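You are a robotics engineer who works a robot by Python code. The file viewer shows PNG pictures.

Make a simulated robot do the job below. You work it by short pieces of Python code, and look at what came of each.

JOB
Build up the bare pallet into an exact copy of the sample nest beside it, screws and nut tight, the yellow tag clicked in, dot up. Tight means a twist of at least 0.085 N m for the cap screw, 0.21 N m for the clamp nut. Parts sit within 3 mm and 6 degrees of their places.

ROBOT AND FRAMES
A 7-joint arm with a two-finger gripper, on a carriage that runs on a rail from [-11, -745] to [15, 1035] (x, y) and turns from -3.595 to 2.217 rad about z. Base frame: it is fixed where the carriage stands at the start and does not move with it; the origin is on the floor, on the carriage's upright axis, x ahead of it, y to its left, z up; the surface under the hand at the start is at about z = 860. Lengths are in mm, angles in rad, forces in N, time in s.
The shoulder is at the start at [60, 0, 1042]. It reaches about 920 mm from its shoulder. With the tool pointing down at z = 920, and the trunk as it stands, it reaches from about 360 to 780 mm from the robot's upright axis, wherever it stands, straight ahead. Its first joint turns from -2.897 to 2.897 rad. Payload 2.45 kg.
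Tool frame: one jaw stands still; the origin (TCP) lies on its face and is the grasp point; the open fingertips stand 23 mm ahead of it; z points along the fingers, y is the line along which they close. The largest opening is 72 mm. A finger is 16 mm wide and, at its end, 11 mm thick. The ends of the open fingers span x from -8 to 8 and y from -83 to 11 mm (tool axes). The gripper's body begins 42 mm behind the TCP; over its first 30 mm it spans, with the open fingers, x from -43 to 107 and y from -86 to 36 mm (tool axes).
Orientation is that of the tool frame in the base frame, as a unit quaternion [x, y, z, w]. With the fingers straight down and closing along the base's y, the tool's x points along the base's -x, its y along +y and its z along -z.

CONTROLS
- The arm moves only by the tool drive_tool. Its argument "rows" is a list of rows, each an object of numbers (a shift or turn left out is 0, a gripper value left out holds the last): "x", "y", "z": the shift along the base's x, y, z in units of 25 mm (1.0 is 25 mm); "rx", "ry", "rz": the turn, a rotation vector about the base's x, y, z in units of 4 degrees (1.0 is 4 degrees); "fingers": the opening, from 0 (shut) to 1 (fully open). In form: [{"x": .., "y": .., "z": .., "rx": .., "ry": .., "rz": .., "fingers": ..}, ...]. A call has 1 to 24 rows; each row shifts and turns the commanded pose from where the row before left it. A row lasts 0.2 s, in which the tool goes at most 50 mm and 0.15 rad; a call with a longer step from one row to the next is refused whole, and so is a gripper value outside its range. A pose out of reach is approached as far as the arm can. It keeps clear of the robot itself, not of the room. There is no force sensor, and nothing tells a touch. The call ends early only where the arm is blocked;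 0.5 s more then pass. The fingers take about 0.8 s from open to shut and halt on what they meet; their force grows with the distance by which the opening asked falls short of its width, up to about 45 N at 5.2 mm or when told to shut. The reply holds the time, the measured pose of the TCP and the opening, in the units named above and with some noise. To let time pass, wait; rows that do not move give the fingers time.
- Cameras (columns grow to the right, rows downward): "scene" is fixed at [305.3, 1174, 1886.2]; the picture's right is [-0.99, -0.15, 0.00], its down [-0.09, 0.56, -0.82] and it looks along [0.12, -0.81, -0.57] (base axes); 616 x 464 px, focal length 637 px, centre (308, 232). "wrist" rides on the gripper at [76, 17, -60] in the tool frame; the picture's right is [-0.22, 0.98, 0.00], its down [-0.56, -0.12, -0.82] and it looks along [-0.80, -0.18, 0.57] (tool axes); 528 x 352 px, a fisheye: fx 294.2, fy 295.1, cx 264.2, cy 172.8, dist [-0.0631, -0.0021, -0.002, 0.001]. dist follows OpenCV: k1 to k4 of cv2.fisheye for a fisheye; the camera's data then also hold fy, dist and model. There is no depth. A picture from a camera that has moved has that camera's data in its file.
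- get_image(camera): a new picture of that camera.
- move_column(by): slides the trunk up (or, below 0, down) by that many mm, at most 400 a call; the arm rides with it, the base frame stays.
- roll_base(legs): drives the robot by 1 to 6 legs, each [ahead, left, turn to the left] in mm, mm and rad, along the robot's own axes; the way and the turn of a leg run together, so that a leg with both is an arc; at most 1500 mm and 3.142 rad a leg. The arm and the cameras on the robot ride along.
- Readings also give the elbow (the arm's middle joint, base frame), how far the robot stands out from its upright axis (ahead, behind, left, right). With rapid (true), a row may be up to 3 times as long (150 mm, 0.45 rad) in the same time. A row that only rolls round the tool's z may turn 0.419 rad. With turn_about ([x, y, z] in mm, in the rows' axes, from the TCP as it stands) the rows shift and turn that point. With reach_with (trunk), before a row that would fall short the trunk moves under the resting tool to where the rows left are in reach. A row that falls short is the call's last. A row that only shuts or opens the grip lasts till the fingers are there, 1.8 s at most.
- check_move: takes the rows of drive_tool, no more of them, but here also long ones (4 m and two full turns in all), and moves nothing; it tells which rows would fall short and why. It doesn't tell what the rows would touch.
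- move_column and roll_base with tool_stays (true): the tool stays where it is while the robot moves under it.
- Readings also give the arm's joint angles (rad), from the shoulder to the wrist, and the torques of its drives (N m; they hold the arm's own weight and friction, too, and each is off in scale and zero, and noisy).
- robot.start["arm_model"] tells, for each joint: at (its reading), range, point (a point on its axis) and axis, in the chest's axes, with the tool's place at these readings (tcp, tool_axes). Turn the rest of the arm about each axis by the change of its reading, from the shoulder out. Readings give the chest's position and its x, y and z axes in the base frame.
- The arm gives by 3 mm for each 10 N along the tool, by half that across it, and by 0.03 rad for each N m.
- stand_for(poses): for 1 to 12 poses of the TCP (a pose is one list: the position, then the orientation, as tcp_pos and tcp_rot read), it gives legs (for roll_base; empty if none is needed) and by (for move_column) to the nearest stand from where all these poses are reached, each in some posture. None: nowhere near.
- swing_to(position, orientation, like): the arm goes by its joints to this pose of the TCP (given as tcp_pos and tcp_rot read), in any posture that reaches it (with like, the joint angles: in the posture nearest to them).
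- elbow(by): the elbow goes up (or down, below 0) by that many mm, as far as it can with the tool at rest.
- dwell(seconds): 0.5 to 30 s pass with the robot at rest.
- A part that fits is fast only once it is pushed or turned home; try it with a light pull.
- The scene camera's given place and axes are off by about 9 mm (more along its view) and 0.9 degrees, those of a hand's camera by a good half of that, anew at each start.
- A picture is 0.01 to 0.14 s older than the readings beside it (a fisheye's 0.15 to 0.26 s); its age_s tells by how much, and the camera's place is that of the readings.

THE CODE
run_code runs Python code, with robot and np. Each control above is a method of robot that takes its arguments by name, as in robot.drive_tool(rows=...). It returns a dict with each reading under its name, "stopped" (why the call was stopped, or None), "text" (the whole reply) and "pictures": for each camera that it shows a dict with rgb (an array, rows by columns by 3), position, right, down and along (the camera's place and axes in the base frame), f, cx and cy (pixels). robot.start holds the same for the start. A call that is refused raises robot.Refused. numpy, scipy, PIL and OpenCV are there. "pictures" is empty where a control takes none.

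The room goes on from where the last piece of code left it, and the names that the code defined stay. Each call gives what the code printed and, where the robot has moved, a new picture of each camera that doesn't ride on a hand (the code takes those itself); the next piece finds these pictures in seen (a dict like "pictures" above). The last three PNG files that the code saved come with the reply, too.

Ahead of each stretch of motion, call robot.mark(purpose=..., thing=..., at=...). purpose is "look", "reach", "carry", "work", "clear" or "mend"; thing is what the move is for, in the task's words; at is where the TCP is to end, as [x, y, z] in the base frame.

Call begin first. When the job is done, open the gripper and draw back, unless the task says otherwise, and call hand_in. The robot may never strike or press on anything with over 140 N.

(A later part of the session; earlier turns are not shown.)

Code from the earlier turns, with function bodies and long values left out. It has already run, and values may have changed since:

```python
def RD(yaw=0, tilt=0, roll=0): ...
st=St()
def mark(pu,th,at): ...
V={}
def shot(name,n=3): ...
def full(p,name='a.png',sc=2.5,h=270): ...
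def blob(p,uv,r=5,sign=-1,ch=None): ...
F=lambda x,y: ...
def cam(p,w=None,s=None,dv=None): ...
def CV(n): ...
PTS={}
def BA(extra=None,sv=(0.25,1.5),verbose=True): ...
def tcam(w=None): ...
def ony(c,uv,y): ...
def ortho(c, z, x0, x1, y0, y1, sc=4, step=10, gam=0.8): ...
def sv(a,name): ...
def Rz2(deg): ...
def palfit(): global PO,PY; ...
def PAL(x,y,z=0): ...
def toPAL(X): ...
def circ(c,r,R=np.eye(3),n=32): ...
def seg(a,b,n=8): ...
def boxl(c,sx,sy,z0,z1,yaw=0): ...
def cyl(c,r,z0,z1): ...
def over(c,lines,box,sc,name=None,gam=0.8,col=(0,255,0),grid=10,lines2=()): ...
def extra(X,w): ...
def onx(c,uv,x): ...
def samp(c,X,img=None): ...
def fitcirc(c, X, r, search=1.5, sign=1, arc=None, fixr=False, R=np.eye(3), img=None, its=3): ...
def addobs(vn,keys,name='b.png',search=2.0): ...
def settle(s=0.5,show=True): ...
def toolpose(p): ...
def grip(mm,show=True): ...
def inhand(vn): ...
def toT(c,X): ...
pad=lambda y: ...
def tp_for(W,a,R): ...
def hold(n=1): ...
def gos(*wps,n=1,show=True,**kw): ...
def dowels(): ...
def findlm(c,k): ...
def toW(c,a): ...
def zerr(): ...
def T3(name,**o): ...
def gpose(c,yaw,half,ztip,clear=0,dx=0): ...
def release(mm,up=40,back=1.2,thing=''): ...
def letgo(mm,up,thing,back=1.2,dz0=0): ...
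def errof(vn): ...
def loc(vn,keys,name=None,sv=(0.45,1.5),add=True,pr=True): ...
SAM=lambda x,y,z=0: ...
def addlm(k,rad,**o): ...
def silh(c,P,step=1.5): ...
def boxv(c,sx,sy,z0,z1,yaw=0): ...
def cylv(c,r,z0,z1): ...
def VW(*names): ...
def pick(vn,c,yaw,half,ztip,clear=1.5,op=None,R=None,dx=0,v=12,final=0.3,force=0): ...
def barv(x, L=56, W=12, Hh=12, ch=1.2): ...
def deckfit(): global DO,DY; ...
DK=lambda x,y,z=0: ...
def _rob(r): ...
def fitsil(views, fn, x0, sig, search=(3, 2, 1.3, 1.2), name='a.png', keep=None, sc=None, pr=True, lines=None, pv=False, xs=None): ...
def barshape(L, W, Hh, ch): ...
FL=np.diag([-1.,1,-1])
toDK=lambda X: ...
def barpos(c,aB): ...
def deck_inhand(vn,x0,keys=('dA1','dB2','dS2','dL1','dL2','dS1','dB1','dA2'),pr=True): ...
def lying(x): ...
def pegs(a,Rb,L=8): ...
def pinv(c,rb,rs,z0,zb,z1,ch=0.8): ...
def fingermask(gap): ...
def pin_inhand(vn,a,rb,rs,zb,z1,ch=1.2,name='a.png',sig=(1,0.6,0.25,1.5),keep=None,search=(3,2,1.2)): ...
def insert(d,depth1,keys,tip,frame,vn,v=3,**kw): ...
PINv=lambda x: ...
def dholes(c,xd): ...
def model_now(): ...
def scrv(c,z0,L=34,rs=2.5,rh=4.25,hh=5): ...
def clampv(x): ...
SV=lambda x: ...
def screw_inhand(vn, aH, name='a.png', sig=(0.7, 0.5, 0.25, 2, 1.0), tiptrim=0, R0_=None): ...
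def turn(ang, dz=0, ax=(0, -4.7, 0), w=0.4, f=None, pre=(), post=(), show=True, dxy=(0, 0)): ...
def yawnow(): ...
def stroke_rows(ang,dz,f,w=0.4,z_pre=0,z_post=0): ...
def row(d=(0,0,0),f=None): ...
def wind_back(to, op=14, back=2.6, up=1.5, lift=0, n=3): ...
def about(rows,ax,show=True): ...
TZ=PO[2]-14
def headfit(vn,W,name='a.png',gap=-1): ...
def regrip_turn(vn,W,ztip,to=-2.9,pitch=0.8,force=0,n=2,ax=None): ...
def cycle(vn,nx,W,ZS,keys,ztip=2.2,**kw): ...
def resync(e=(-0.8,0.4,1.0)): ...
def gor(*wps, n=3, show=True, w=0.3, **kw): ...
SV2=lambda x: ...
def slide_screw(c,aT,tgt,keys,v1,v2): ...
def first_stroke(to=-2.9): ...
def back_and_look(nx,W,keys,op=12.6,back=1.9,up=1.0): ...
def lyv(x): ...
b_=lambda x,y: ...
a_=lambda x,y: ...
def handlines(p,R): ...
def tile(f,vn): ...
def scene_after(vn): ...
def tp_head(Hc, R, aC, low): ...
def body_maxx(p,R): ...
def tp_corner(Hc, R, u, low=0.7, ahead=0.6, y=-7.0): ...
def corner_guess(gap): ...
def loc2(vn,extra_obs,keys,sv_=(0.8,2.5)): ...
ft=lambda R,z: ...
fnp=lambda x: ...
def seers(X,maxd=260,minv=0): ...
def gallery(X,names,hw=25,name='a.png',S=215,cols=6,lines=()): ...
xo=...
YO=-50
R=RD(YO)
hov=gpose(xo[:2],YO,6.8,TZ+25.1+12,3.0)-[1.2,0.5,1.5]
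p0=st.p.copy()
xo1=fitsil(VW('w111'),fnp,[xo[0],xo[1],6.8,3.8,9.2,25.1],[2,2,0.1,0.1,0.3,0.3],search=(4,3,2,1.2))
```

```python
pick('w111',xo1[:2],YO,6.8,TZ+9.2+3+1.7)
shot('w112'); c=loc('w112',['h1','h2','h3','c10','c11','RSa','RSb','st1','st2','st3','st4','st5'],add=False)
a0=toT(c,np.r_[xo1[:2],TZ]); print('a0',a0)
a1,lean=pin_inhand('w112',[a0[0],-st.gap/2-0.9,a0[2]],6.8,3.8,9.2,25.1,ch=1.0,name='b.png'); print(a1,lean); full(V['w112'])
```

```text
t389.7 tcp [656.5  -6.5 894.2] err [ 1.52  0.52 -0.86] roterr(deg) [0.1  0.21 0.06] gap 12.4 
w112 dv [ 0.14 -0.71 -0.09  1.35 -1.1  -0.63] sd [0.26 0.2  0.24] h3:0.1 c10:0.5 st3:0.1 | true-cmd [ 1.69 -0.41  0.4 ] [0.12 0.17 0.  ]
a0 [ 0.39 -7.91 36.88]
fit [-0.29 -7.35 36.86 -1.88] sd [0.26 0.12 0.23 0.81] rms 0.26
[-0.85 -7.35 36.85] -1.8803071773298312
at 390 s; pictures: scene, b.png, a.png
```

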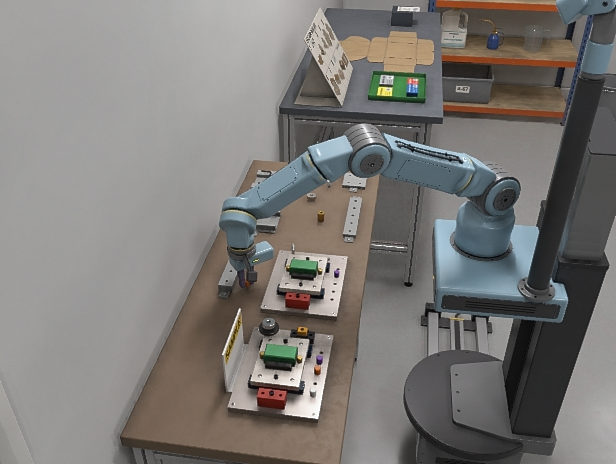

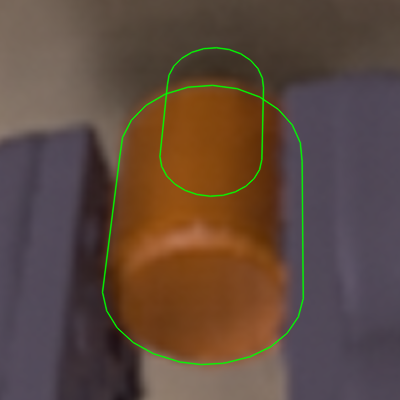

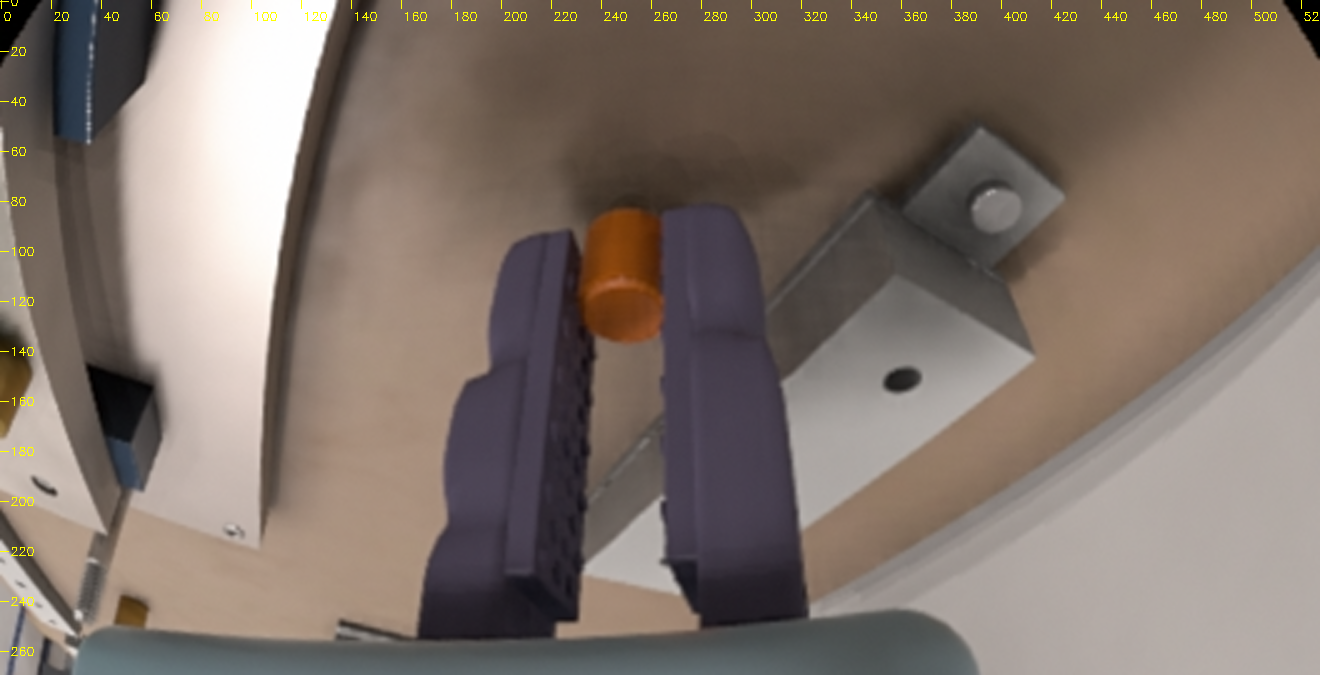

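```python
tipO=np.array([-0.1,-7.35,36.9])
sv(np.hstack([ortho(CV('w108'),PO[2]+28,400,520,-120,50,sc=4),ortho(CV('w108'),PO[2]+12,400,520,-120,50,sc=4)]),'a.png')
```

```text
at 390 s; pictures: a.png
```

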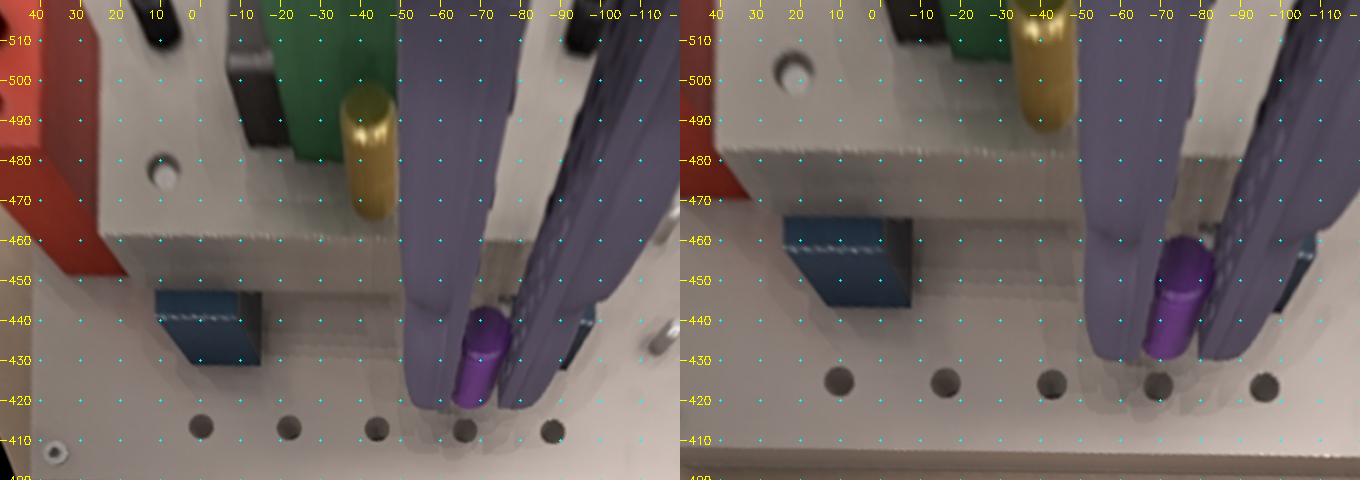

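```python
R=RD(YO); W=PTS['ph3']+[0,0,7]
tp=tp_for(W,tipO,R)-[1.0,0.2,1.5]
mark('carry','orange plug',tp-[0,0,16])
p0=st.p.copy()
gos((p0+[0,0,30],R,None,16),([p0[0]-25,p0[1]-3,976],R),([tp[0]+12,tp[1],976],R),(tp+[-1,0,38],R),(tp+[0,0,15],R,None,18),(tp,R,None,12),n=3)
shot('w113'); KP=['ph1','ph3','ph4','ph5','c00','c01','c10','RSa','RSb']
c=loc('w113',KP,'b.png',add=False); print(toPAL(toW(c,tipO))); full(V['w113'])
```

```text
t393.0 tcp [435.7 -37.7 916.6] err [-0.99 -0.19  1.61] roterr(deg) [-0.1   0.05  0.35] gap 12.4 
w113 dv [ 0.45  0.14 -0.12  0.27 -0.21  0.55] sd [0.09 0.09 0.12] ph3:0.0 ph4:0.0 c00:0.3 RSa:0.0 | true-cmd [0.53 0.12 1.7 ] [0.04 0.03 0.29]
[-78.5    0.05   7.2 ]
at 393 s; pictures: scene, b.png, a.png
```

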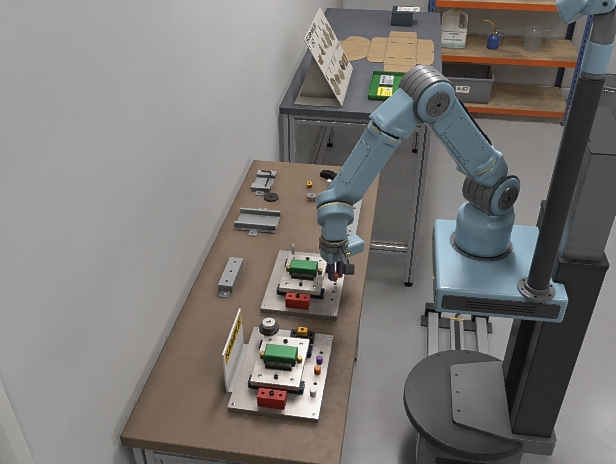

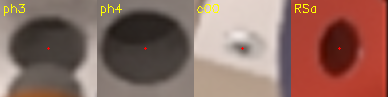

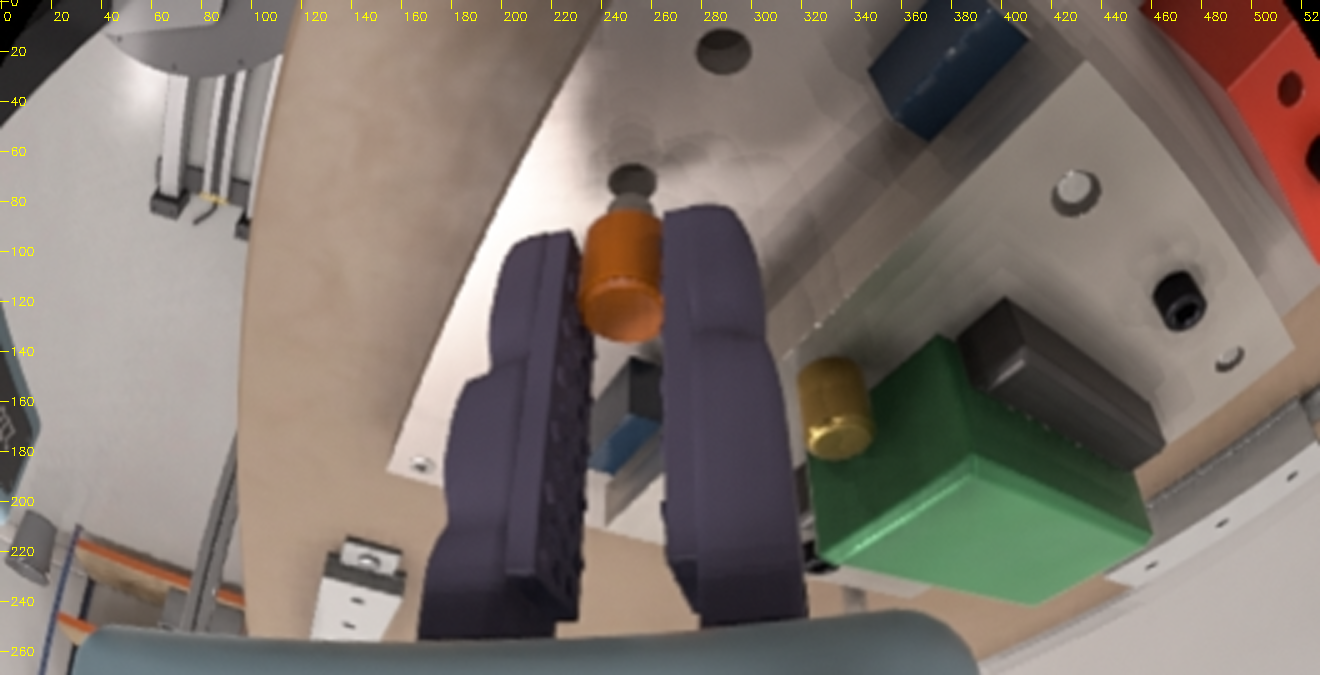

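```python
d=PTS['ph3'][:2]-toW(c,tipO)[:2]; print(d)
KP=['ph1','ph4','ph5','c00','c01','c10','RSa','RSb']
c,b=insert(d,11,KP,tipO,toPAL,'w114'); full(V['w114']); print(st.tau)
```

```text
[0.46 0.09]
t394.7 tcp [436.6 -37.  905.6] err [-0.55  0.42  1.61] roterr(deg) [-0.1   0.05  0.35] gap 12.4 
w114 dv [ 0.63 -0.05  0.25 -0.09 -0.14 -0.07] sd [0.13 0.15 0.31] ph4:0.0 c00:0.1 | true-cmd [0.87 0.17 1.55] [-0.07  0.02  0.26]
tip at [-77.69   0.14  -3.94]
[  0.15 -19.1   -0.12  -5.7    0.14   0.05  -0.03]
at 395 s; pictures: scene, a.png
```

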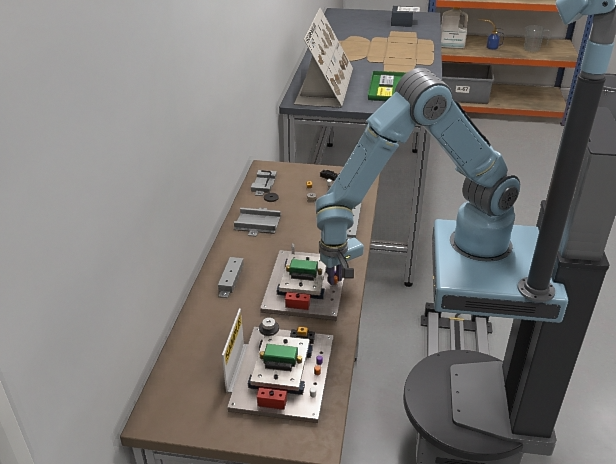

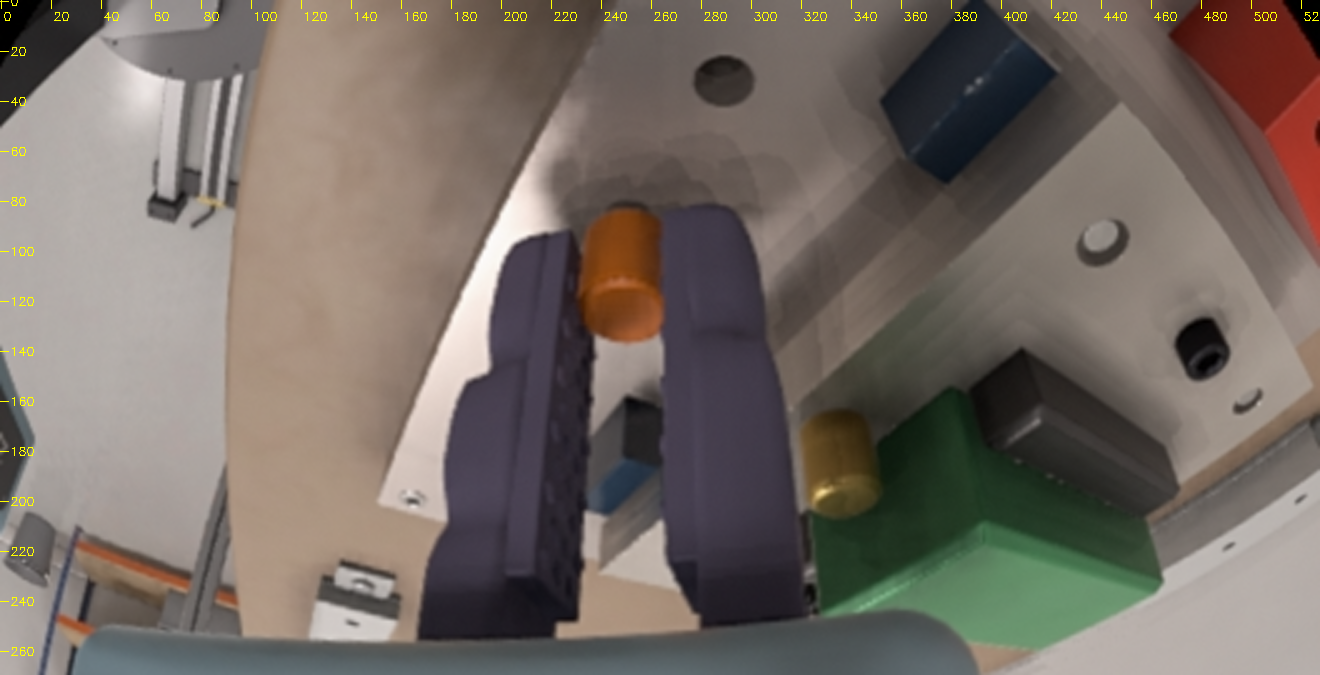

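```python
mark('work','orange plug',st.p+[0,0,-5])
gos((st.p+[0,0,-8.5],None),v=3,n=3)
shot('w115'); c=loc('w115',KP,add=False); print(toPAL(toW(c,tipO)),st.tau); full(V['w115'])
Xs=np.array([506.6,-340.7,TZ+14]); s=seers(Xs,220); print(s)
gallery(Xs,[k for _,k in s][:12],25,'b.png')
```

```text
t396.2 tcp [436.8 -37.3 900. ] err [-0.35  0.12  4.51] roterr(deg) [-0.21  0.1   0.2 ] gap 12.4 
w115 dv [ 0.73  0.06 -0.22  0.26 -0.18  0.95] sd [0.14 0.15 0.32] ph4:0.0 c00:0.5 | true-cmd [0.65 0.25 4.64] [-0.06  0.08  0.27]
[-77.96   0.22  -9.35] [ -0.19 -16.53  -0.24  -3.78   0.07   0.16  -0.02]
[(95, 'w107'), (114, 'w11'), (130, 'w10'), (158, 'w6'), (159, 'w5'), (164, 'w14'), (176, 'w4'), (177, 'w93'), (179, 'w92'), (188, 'w91'), (199, 'w30'), (199, 'w31'), (199, 'w90'), (216, 'w29')]
at 396 s; pictures: scene, a.png, b.png
```

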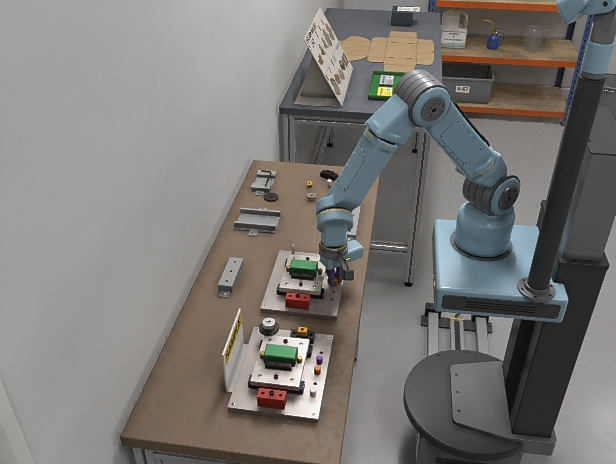

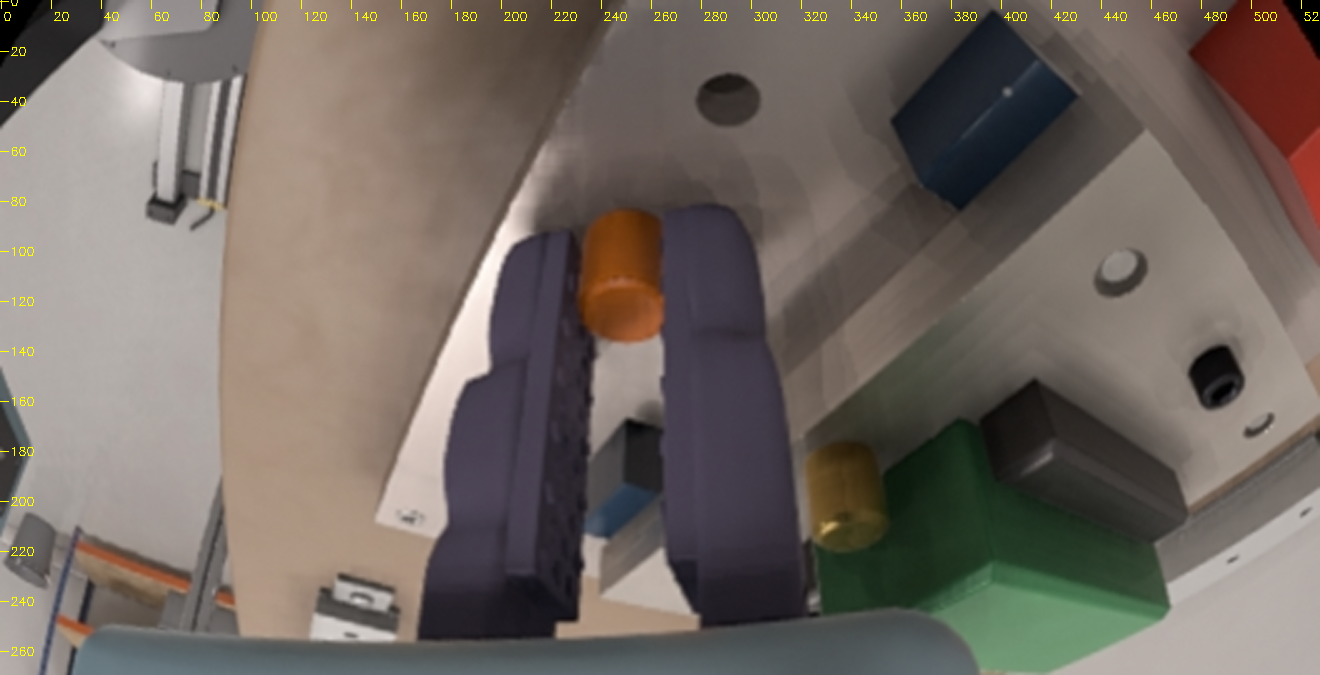

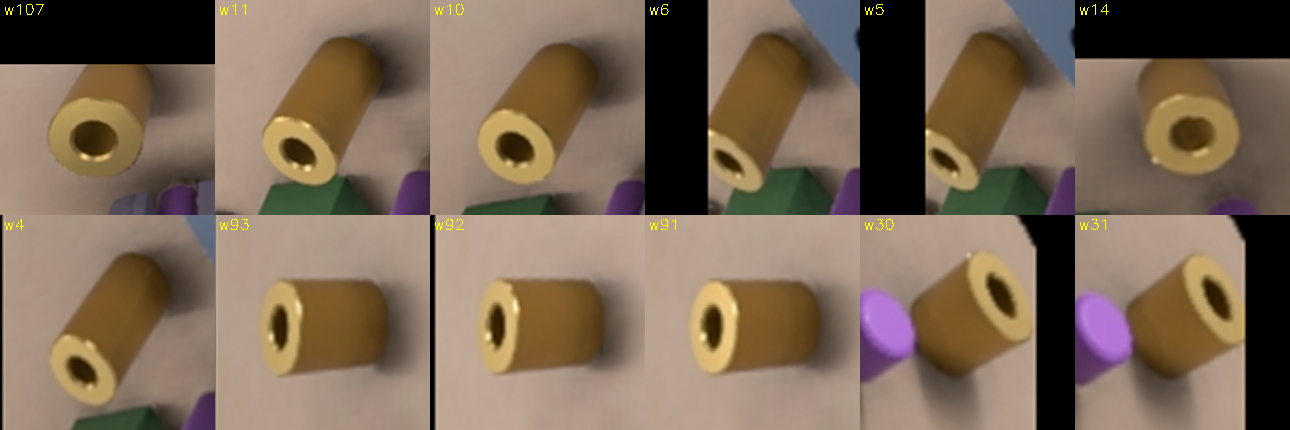

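```python
fns=lambda x:[cylv(x[:2],x[2],TZ,TZ+x[3])]
xs=fitsil(VW('w11','w10','w4','w93','w91','w14'),fns,[506.6,-340.7,10,28],[2,2,0.5,1],search=(3,2,1.2))
Xst=PAL(44.5,-85.7,30); s=seers(Xst,260); print(s)
gallery(Xst,[k for _,k in s][:30],32,'b.png',lines=[np.array([PAL(44.5,-85.7,0),PAL(44.5,-85.7,48)])])
```

```text
fit [ 506.51 -340.81    9.86   27.77] sd [0.04 0.07 0.03 0.08] rms 0.21
[(78, 'w60'), (102, 'w92'), (112, 'w90'), (114, 'w91'), (130, 'w5'), (130, 'w6'), (141, 'w4'), (172, 'w98'), (174, 'w95'), (175, 'w96'), (175, 'w97'), (201, 'w77'), (205, 'w112'), (209, 'w76'), (209, 'w9'), (214, 'w111'), (218, 'w8'), (222, 'w7'), (241, 'w69'), (247, 'w68'), (248, 'w63'), (250, 'w62'), (254, 'w61'), (256, 'w67'), (260, 'w66')]
at 396 s; pictures: a.png, b.png
```

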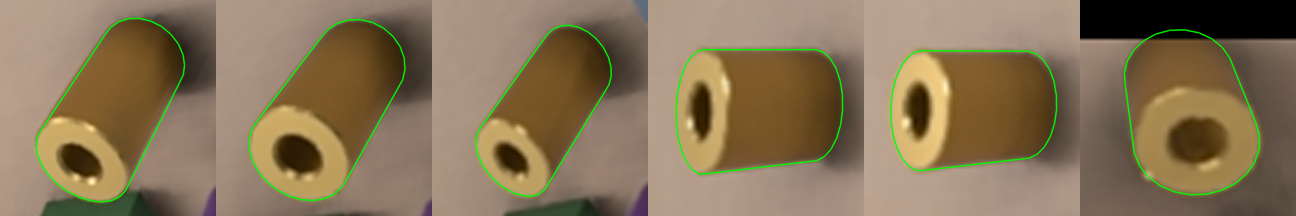

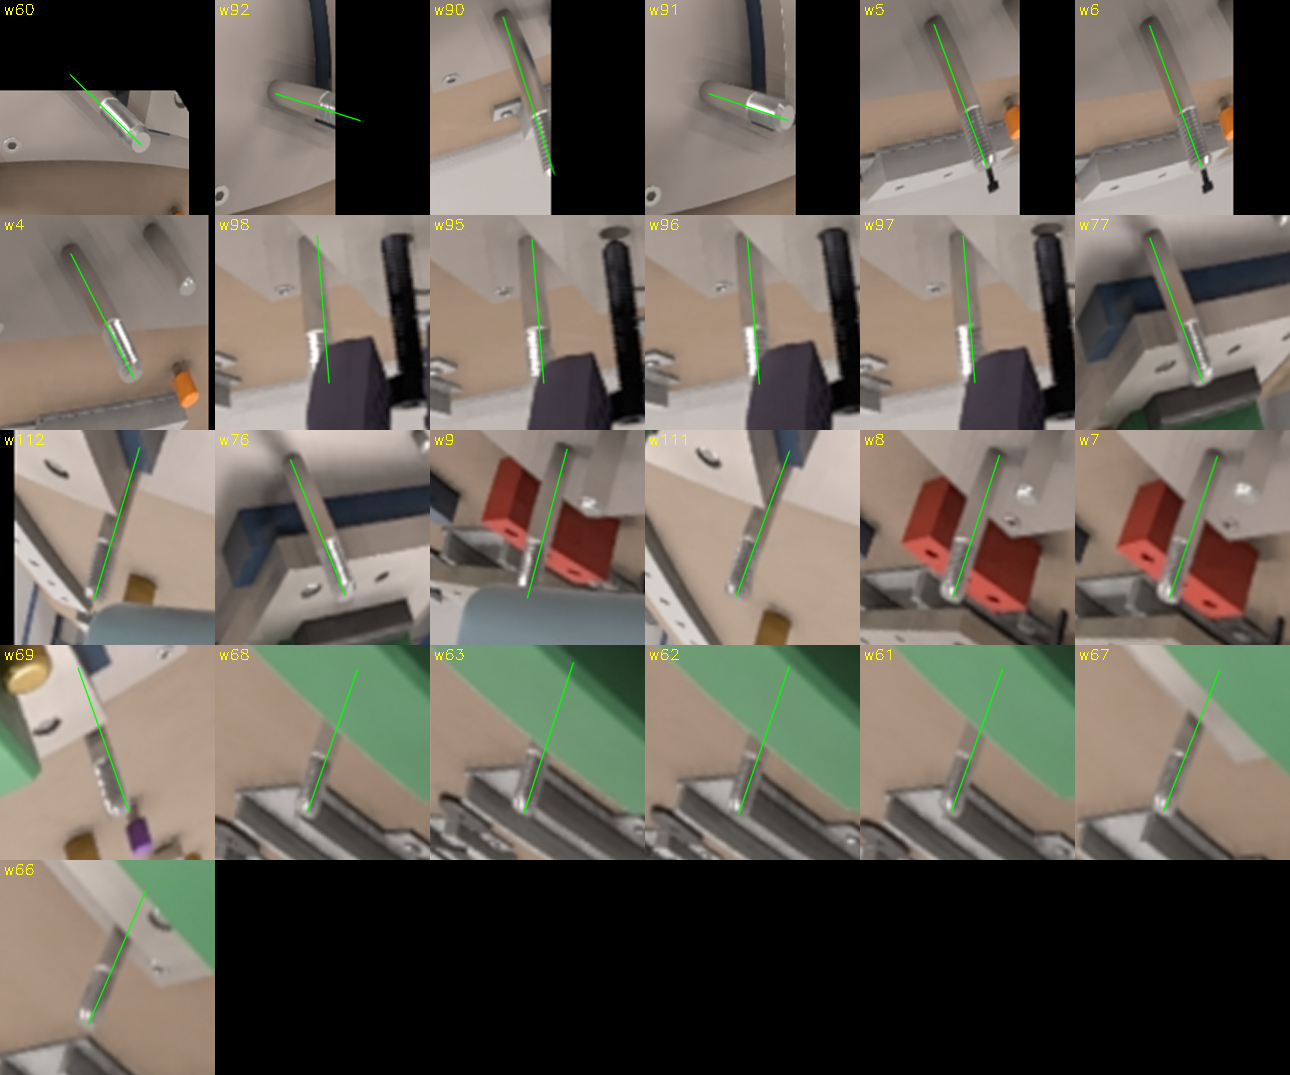

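```python
letgo(20,30,'orange plug',dz0=3.0)
YS=15; R=RD(YS)
hov=gpose(xs[:2],YS,9.9,TZ+27.8+12,3.5)-[1.2,0.2,1.5]
mark('reach','brass sleeve',gpose(xs[:2],YS,9.9,TZ+11.7,0.3))
p0=st.p.copy()
gos(([p0[0]-2,p0[1]-20,952],RD(-45)),([hov[0]-25,hov[1]+70,952],RD(2),29/72),(hov+[0,0,14],R,None,22),(hov,R,None,12),n=3,blend=0.6)
shot('w116'); c=loc('w116',['st1','st2','st3','st4','st5','tag','washer','q1','q2','q3','q4','c00','c10','h1','h2','h3'],'b.png',add=False); full(V['w116'])
```

```text
t397.8 tcp [437.7 -35.  930.2] err [-0.37  1.65  1.71] roterr(deg) [-0.21  0.1   0.35] gap 20.3 
t401.1 tcp [ 503.4 -327.7  921.6] err [ 1.71 -0.21  1.71] roterr(deg) [0.08 0.24 0.06] gap 28.6 
w116 dv [-0.04 -0.29  0.94 -0.92 -0.84 -0.76] sd [0.18 0.37 0.23] tag:0.1 c10:0.3 h1:0.2 h2:0.1 h3:0.1 | true-cmd [ 1.12 -0.18  2.73] [ 0.    0.23 -0.07]
at 401 s; pictures: scene, b.png, a.png
```

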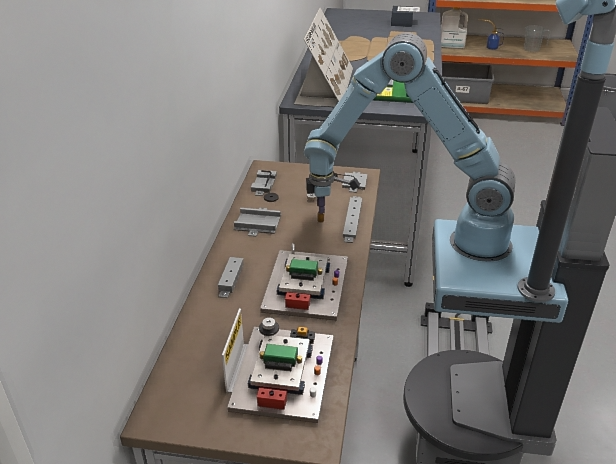

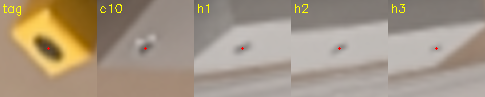

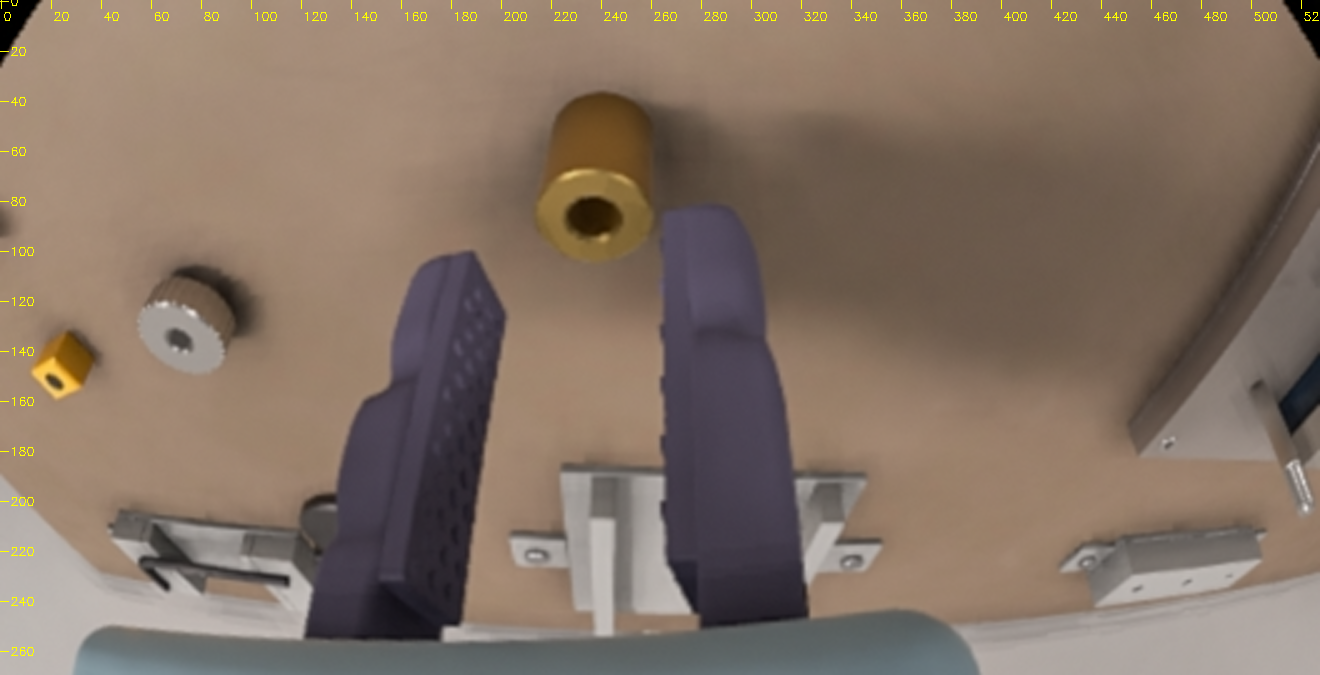

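```python
xs1=fitsil(VW('w116'),fns,xs,[2,2,0.05,0.2],search=(3,2,1.2)); print(toT(CV('w116'),np.r_[xs1[:2],TZ]))
print(fitcirc(CV('w116'),[xs1[0],xs1[1],TZ+27.8],4.8,search=1.2))
```

```text
fit [ 506.66 -340.53    9.84   27.69] sd [0.1  0.07 0.04 0.15] rms 0.22
[ -0.66 -13.49  64.01]
(array([ 506.35, -340.68,  886.39]), np.float64(4.427695790439062), 0.22971715173813695)
at 401 s; pictures: a.png
```

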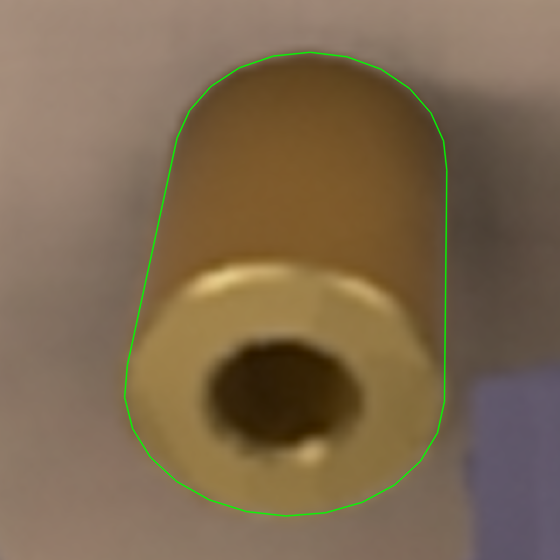

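```python
pick('w116',xs1[:2],YS,9.9,TZ+10+1.7)
shot('w117'); c=loc('w117',['st1','st2','st3','st4','st5','tag','washer','q1','q2','q3','q4','c00','c10','h1','h2','h3'],add=False)
a0=toT(c,np.r_[xs1[:2],TZ]); print('a0',a0)
fn=lambda x:[cylv([0,0],9.85,0,27.7)@FL+x[:3]]
a1=fitsil([(inhand('w117'),-1)],fn,[a0[0],-st.gap/2-0.9,a0[2]],[1,0.6,0.4],name='b.png',search=(3,2,1.2),sc=400); full(V['w117'])
print(fitcirc(inhand('w117'),a1-[0,0,27.7],4.5,search=1.2))
```

```text
t403.2 tcp [ 503.  -329.6  892.3] err [0.25 0.31 1.74] roterr(deg) [0.08 0.24 0.01] gap 18.9 
w117 dv [-0.53 -0.66  0.12 -0.96  0.04 -1.59] sd [0.25 0.49 0.21] tag:0.1 c10:0.1 | true-cmd [0.79 0.   1.45] [ 0.01  0.31 -0.1 ]
a0 [ -0.45 -11.11  33.4 ]
fit [ -0.37 -10.56  33.39] sd [0.21 0.12 0.25] rms 0.22
(array([ -0.53, -10.13,   5.69]), np.float64(4.801345382885757), 0.2355171792096831)
at 403 s; pictures: scene, b.png, a.png
```

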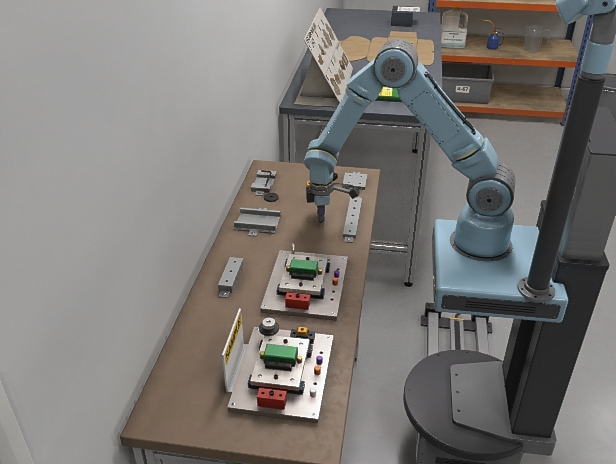

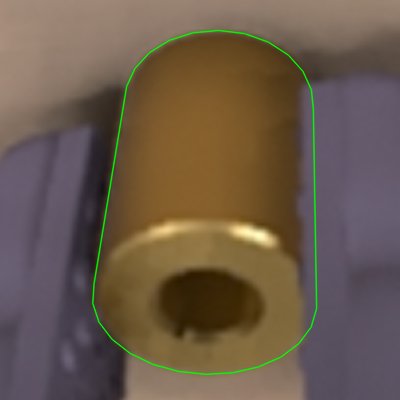

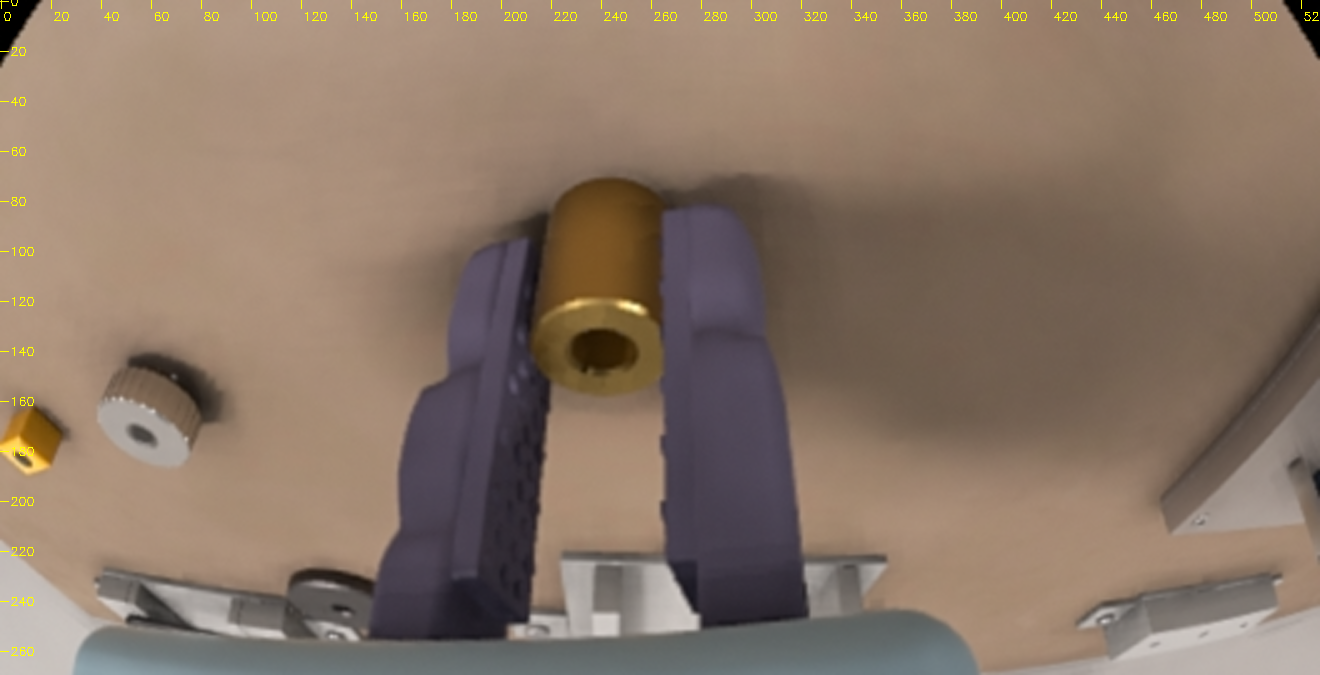

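```python
tipS=np.array([-0.4,-10.45,33.4]); STUD=PAL(44.5,-85.7,48)
R=RD(90); tp=tp_for(STUD+[0,0,21],tipS,R)-[1.0,0.2,1.6]
mark('carry','brass sleeve',tp-[0,0,69])
p0=st.p.copy()
gos((p0+[0,0,20],None,None,16),(p0+[5,35,70],RD(30)),(tp+[-4,-40,3],RD(82)),(tp,R,None,25),n=3,blend=0.6,w=0.145)
shot('w118'); KP=['ph1','ph4','ph5','c00','c01','c10','c11','RSa','RSb','h1','h2','h3']
c=loc('w118',KP,'b.png',add=False); print(toPAL(toW(c,tipS))); full(V['w118'])
```

```text
t406.3 tcp [ 540.4 -127.8  974.1] err [-1.53  2.56  0.71] roterr(deg) [-0.32  0.    0.  ] gap 18.9 
w118 dv [-0.2  -1.17  0.38  0.99  1.12 -0.45] sd [0.2  0.17 0.16] ph1:0.0 ph4:0.1 ph5:0.1 c10:0.5 RSa:0.4 h1:0.1 h2:0.0 h3:0.1 | true-cmd [-2.12  0.91  1.12] [-0.16  0.05  0.04]
[ 41.35 -85.12  68.51]
at 406 s; pictures: scene, b.png, a.png
```

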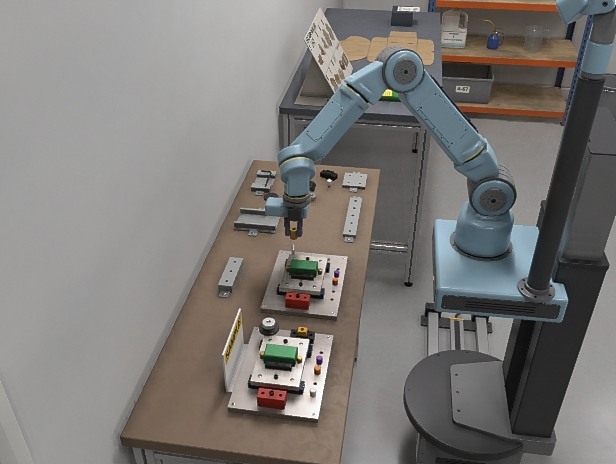

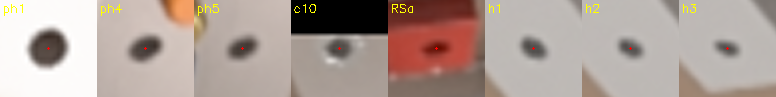

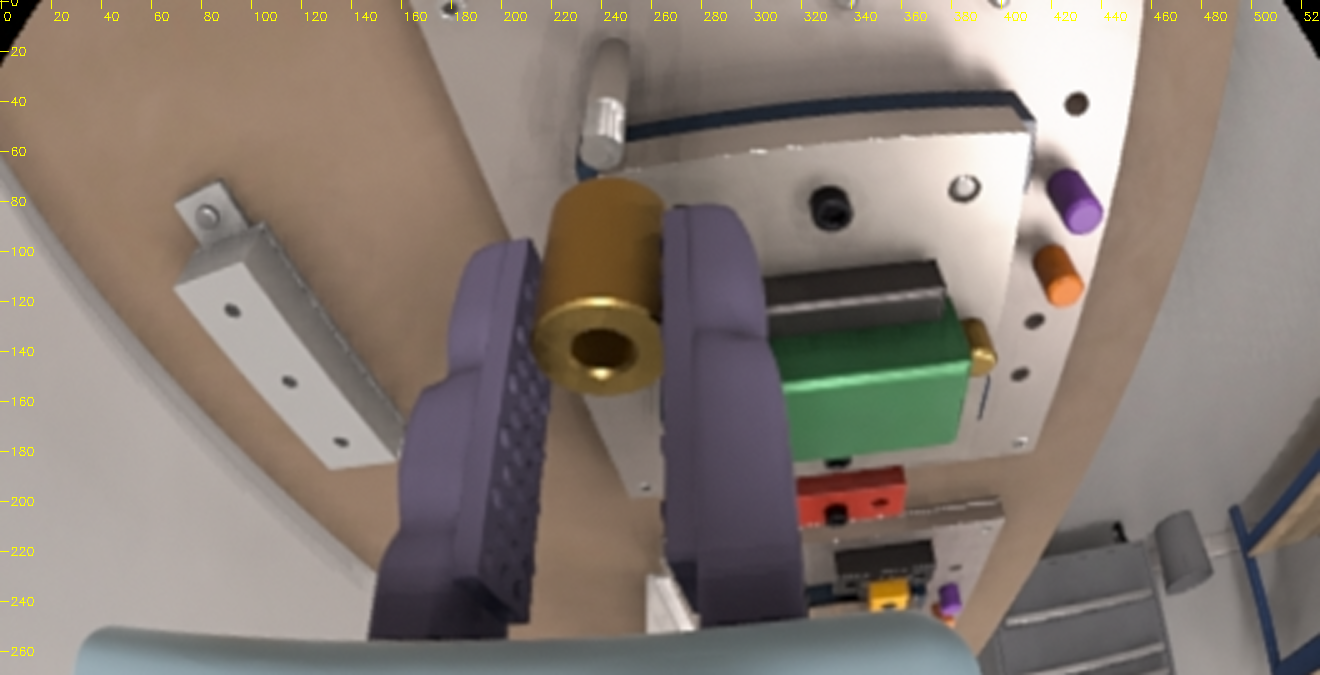

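```python
def fnst(x):
    c_=PAL(x[0],x[1],0); return [np.vstack([cylv(c_,x[2],PO[2],PO[2]+x[3]-0.6),circ([c_[0],c_[1],PO[2]+x[3]],x[2]-0.6,n=24)[:-1]])]
xst=fitsil(VW('w118'),fnst,[44.5,-85.7,4,48],[1.5,1.5,0.2,1],search=(2,1.5,1.2),name='a.png')
xst2=fitsil(VW('w118','w60','w91','w4','w77','w111','w116'),fnst,[44.5,-85.7,4,48],[1.5,1.5,0.2,1],search=(2,1.5,1.2),name='b.png')
```

```text
fit [ 43.97 -86.02   3.91  47.57] sd [0.11 0.22 0.08 0.47] rms 0.17
fit [ 43.79 -86.06   3.97  47.87] sd [0.04 0.06 0.02 0.1 ] rms 0.22
at 406 s; pictures: a.png, b.png
```

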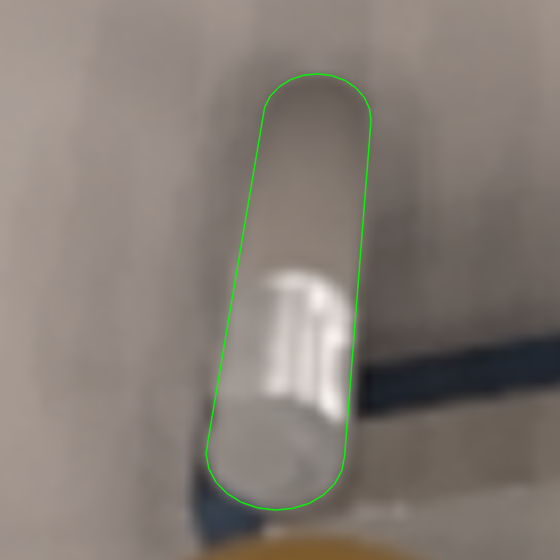

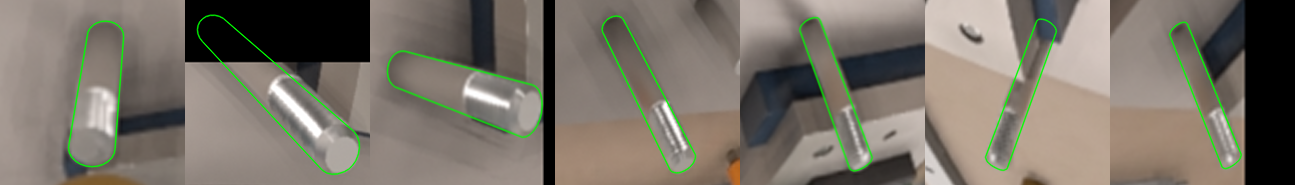

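```python
STUD=PAL(43.9,-86.05,47.9)
d=STUD+[0,0,3]-toW(c,tipS); print(d)
gos((st.p+[d[0],d[1],-8],None,None,8),(st.p+d,None,None,6),n=3)
shot('w119'); c=loc('w119',KP,add=False); print(toPAL(toW(c,tipS))); full(V['w119'])
x=fitsil(VW('w119'),fnst,[43.9,-86.05,3.95,47.9],[1,1,0.1,0.1],search=(2,1.5,1.2),name='b.png',keep=lambda vi,X,uv,N:uv[:,1]<68)
```

```text
[  2.54  -0.96 -17.61]
t407.8 tcp [ 544.3 -131.2  957.5] err [-0.17  0.12  1.72] roterr(deg) [-0.32  0.    0.  ] gap 18.9 
w119 dv [ 0.11 -0.54  0.61  1.   -0.52  0.37] sd [0.19 0.14 0.15] ph1:0.0 ph4:0.0 ph5:0.1 c10:0.5 RSa:0.2 h1:0.1 h2:0.1 h3:0.1 | true-cmd [-0.31 -1.01  2.02] [-0.15  0.02 -0.04]
[ 45.75 -87.95  51.8 ]
fit [ 43.94 -85.81   3.98  47.9 ] sd [0.11 0.24 0.07 0.1 ] rms 0.19
at 408 s; pictures: scene, a.png, b.png
```

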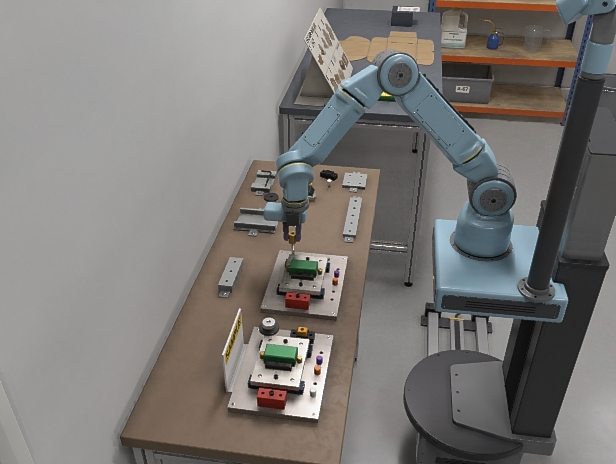

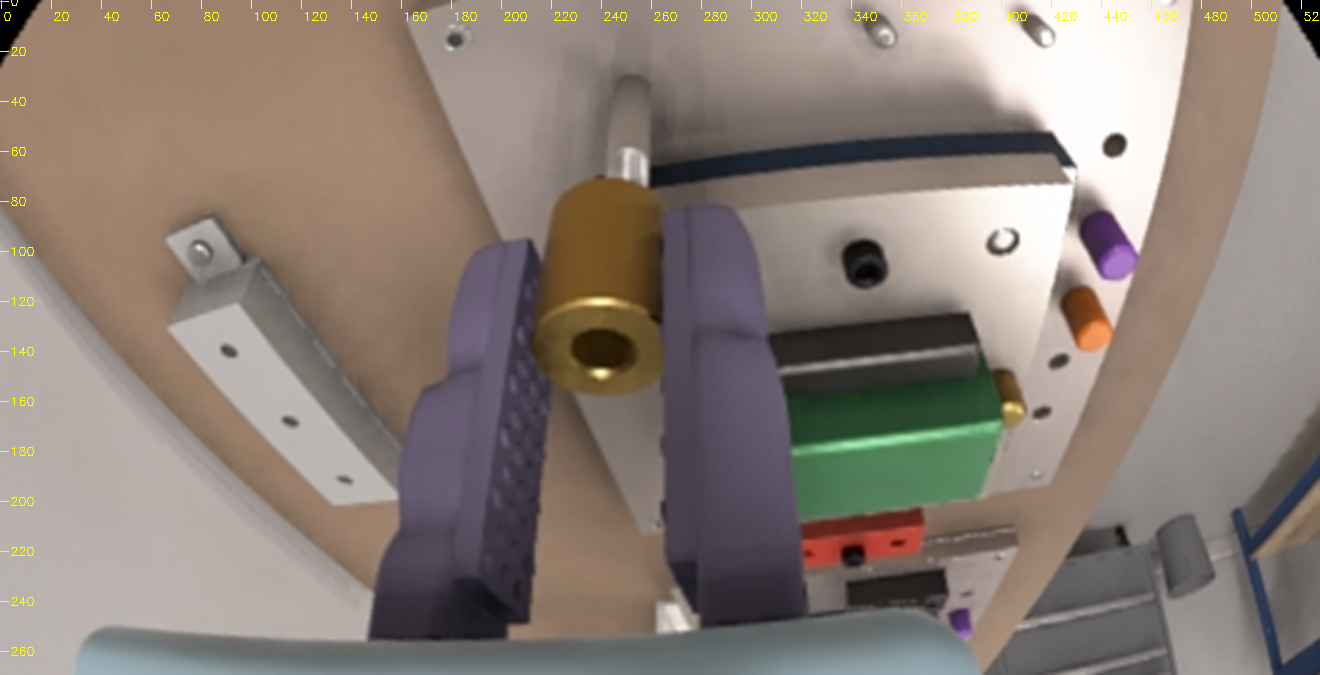

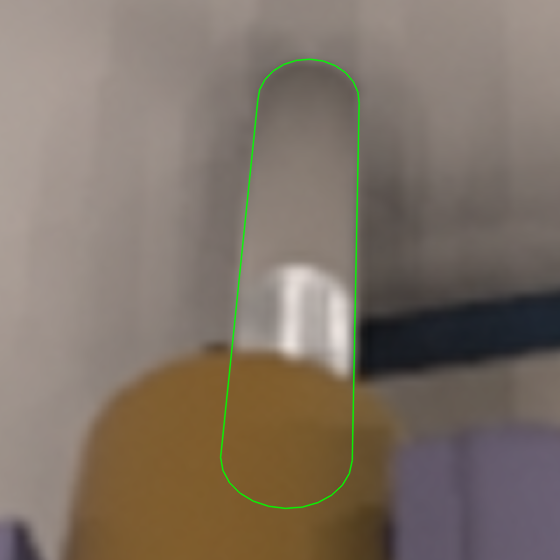

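```python
d=PAL(43.9,-85.95,0)[:2]-toW(c,tipS)[:2]; print(d)
c,b=insert(d,9,KP,tipS,toPAL,'w120'); full(V['w120']); print(st.tau)
```

```text
[-1.82  2.02]
t409.5 tcp [ 542.9 -129.4  948.5] err [ 0.25 -0.1   1.72] roterr(deg) [-0.32  0.    0.  ] gap 18.9 
w120 dv [ 0.18 -0.15 -0.14  1.37  0.33 -0.06] sd [0.18 0.13 0.15] ph1:0.1 ph4:0.1 ph5:0.0 c10:0.5 RSa:0.2 h1:0.1 h2:0.0 h3:0.3 | true-cmd [ 0.29 -0.84  1.31] [-0.18  0.03 -0.05]
tip at [ 44.5  -85.79  42.09]
[  0.42 -21.22   3.13  -7.09  -0.03  -0.07   0.03]
at 410 s; pictures: scene, a.png
```

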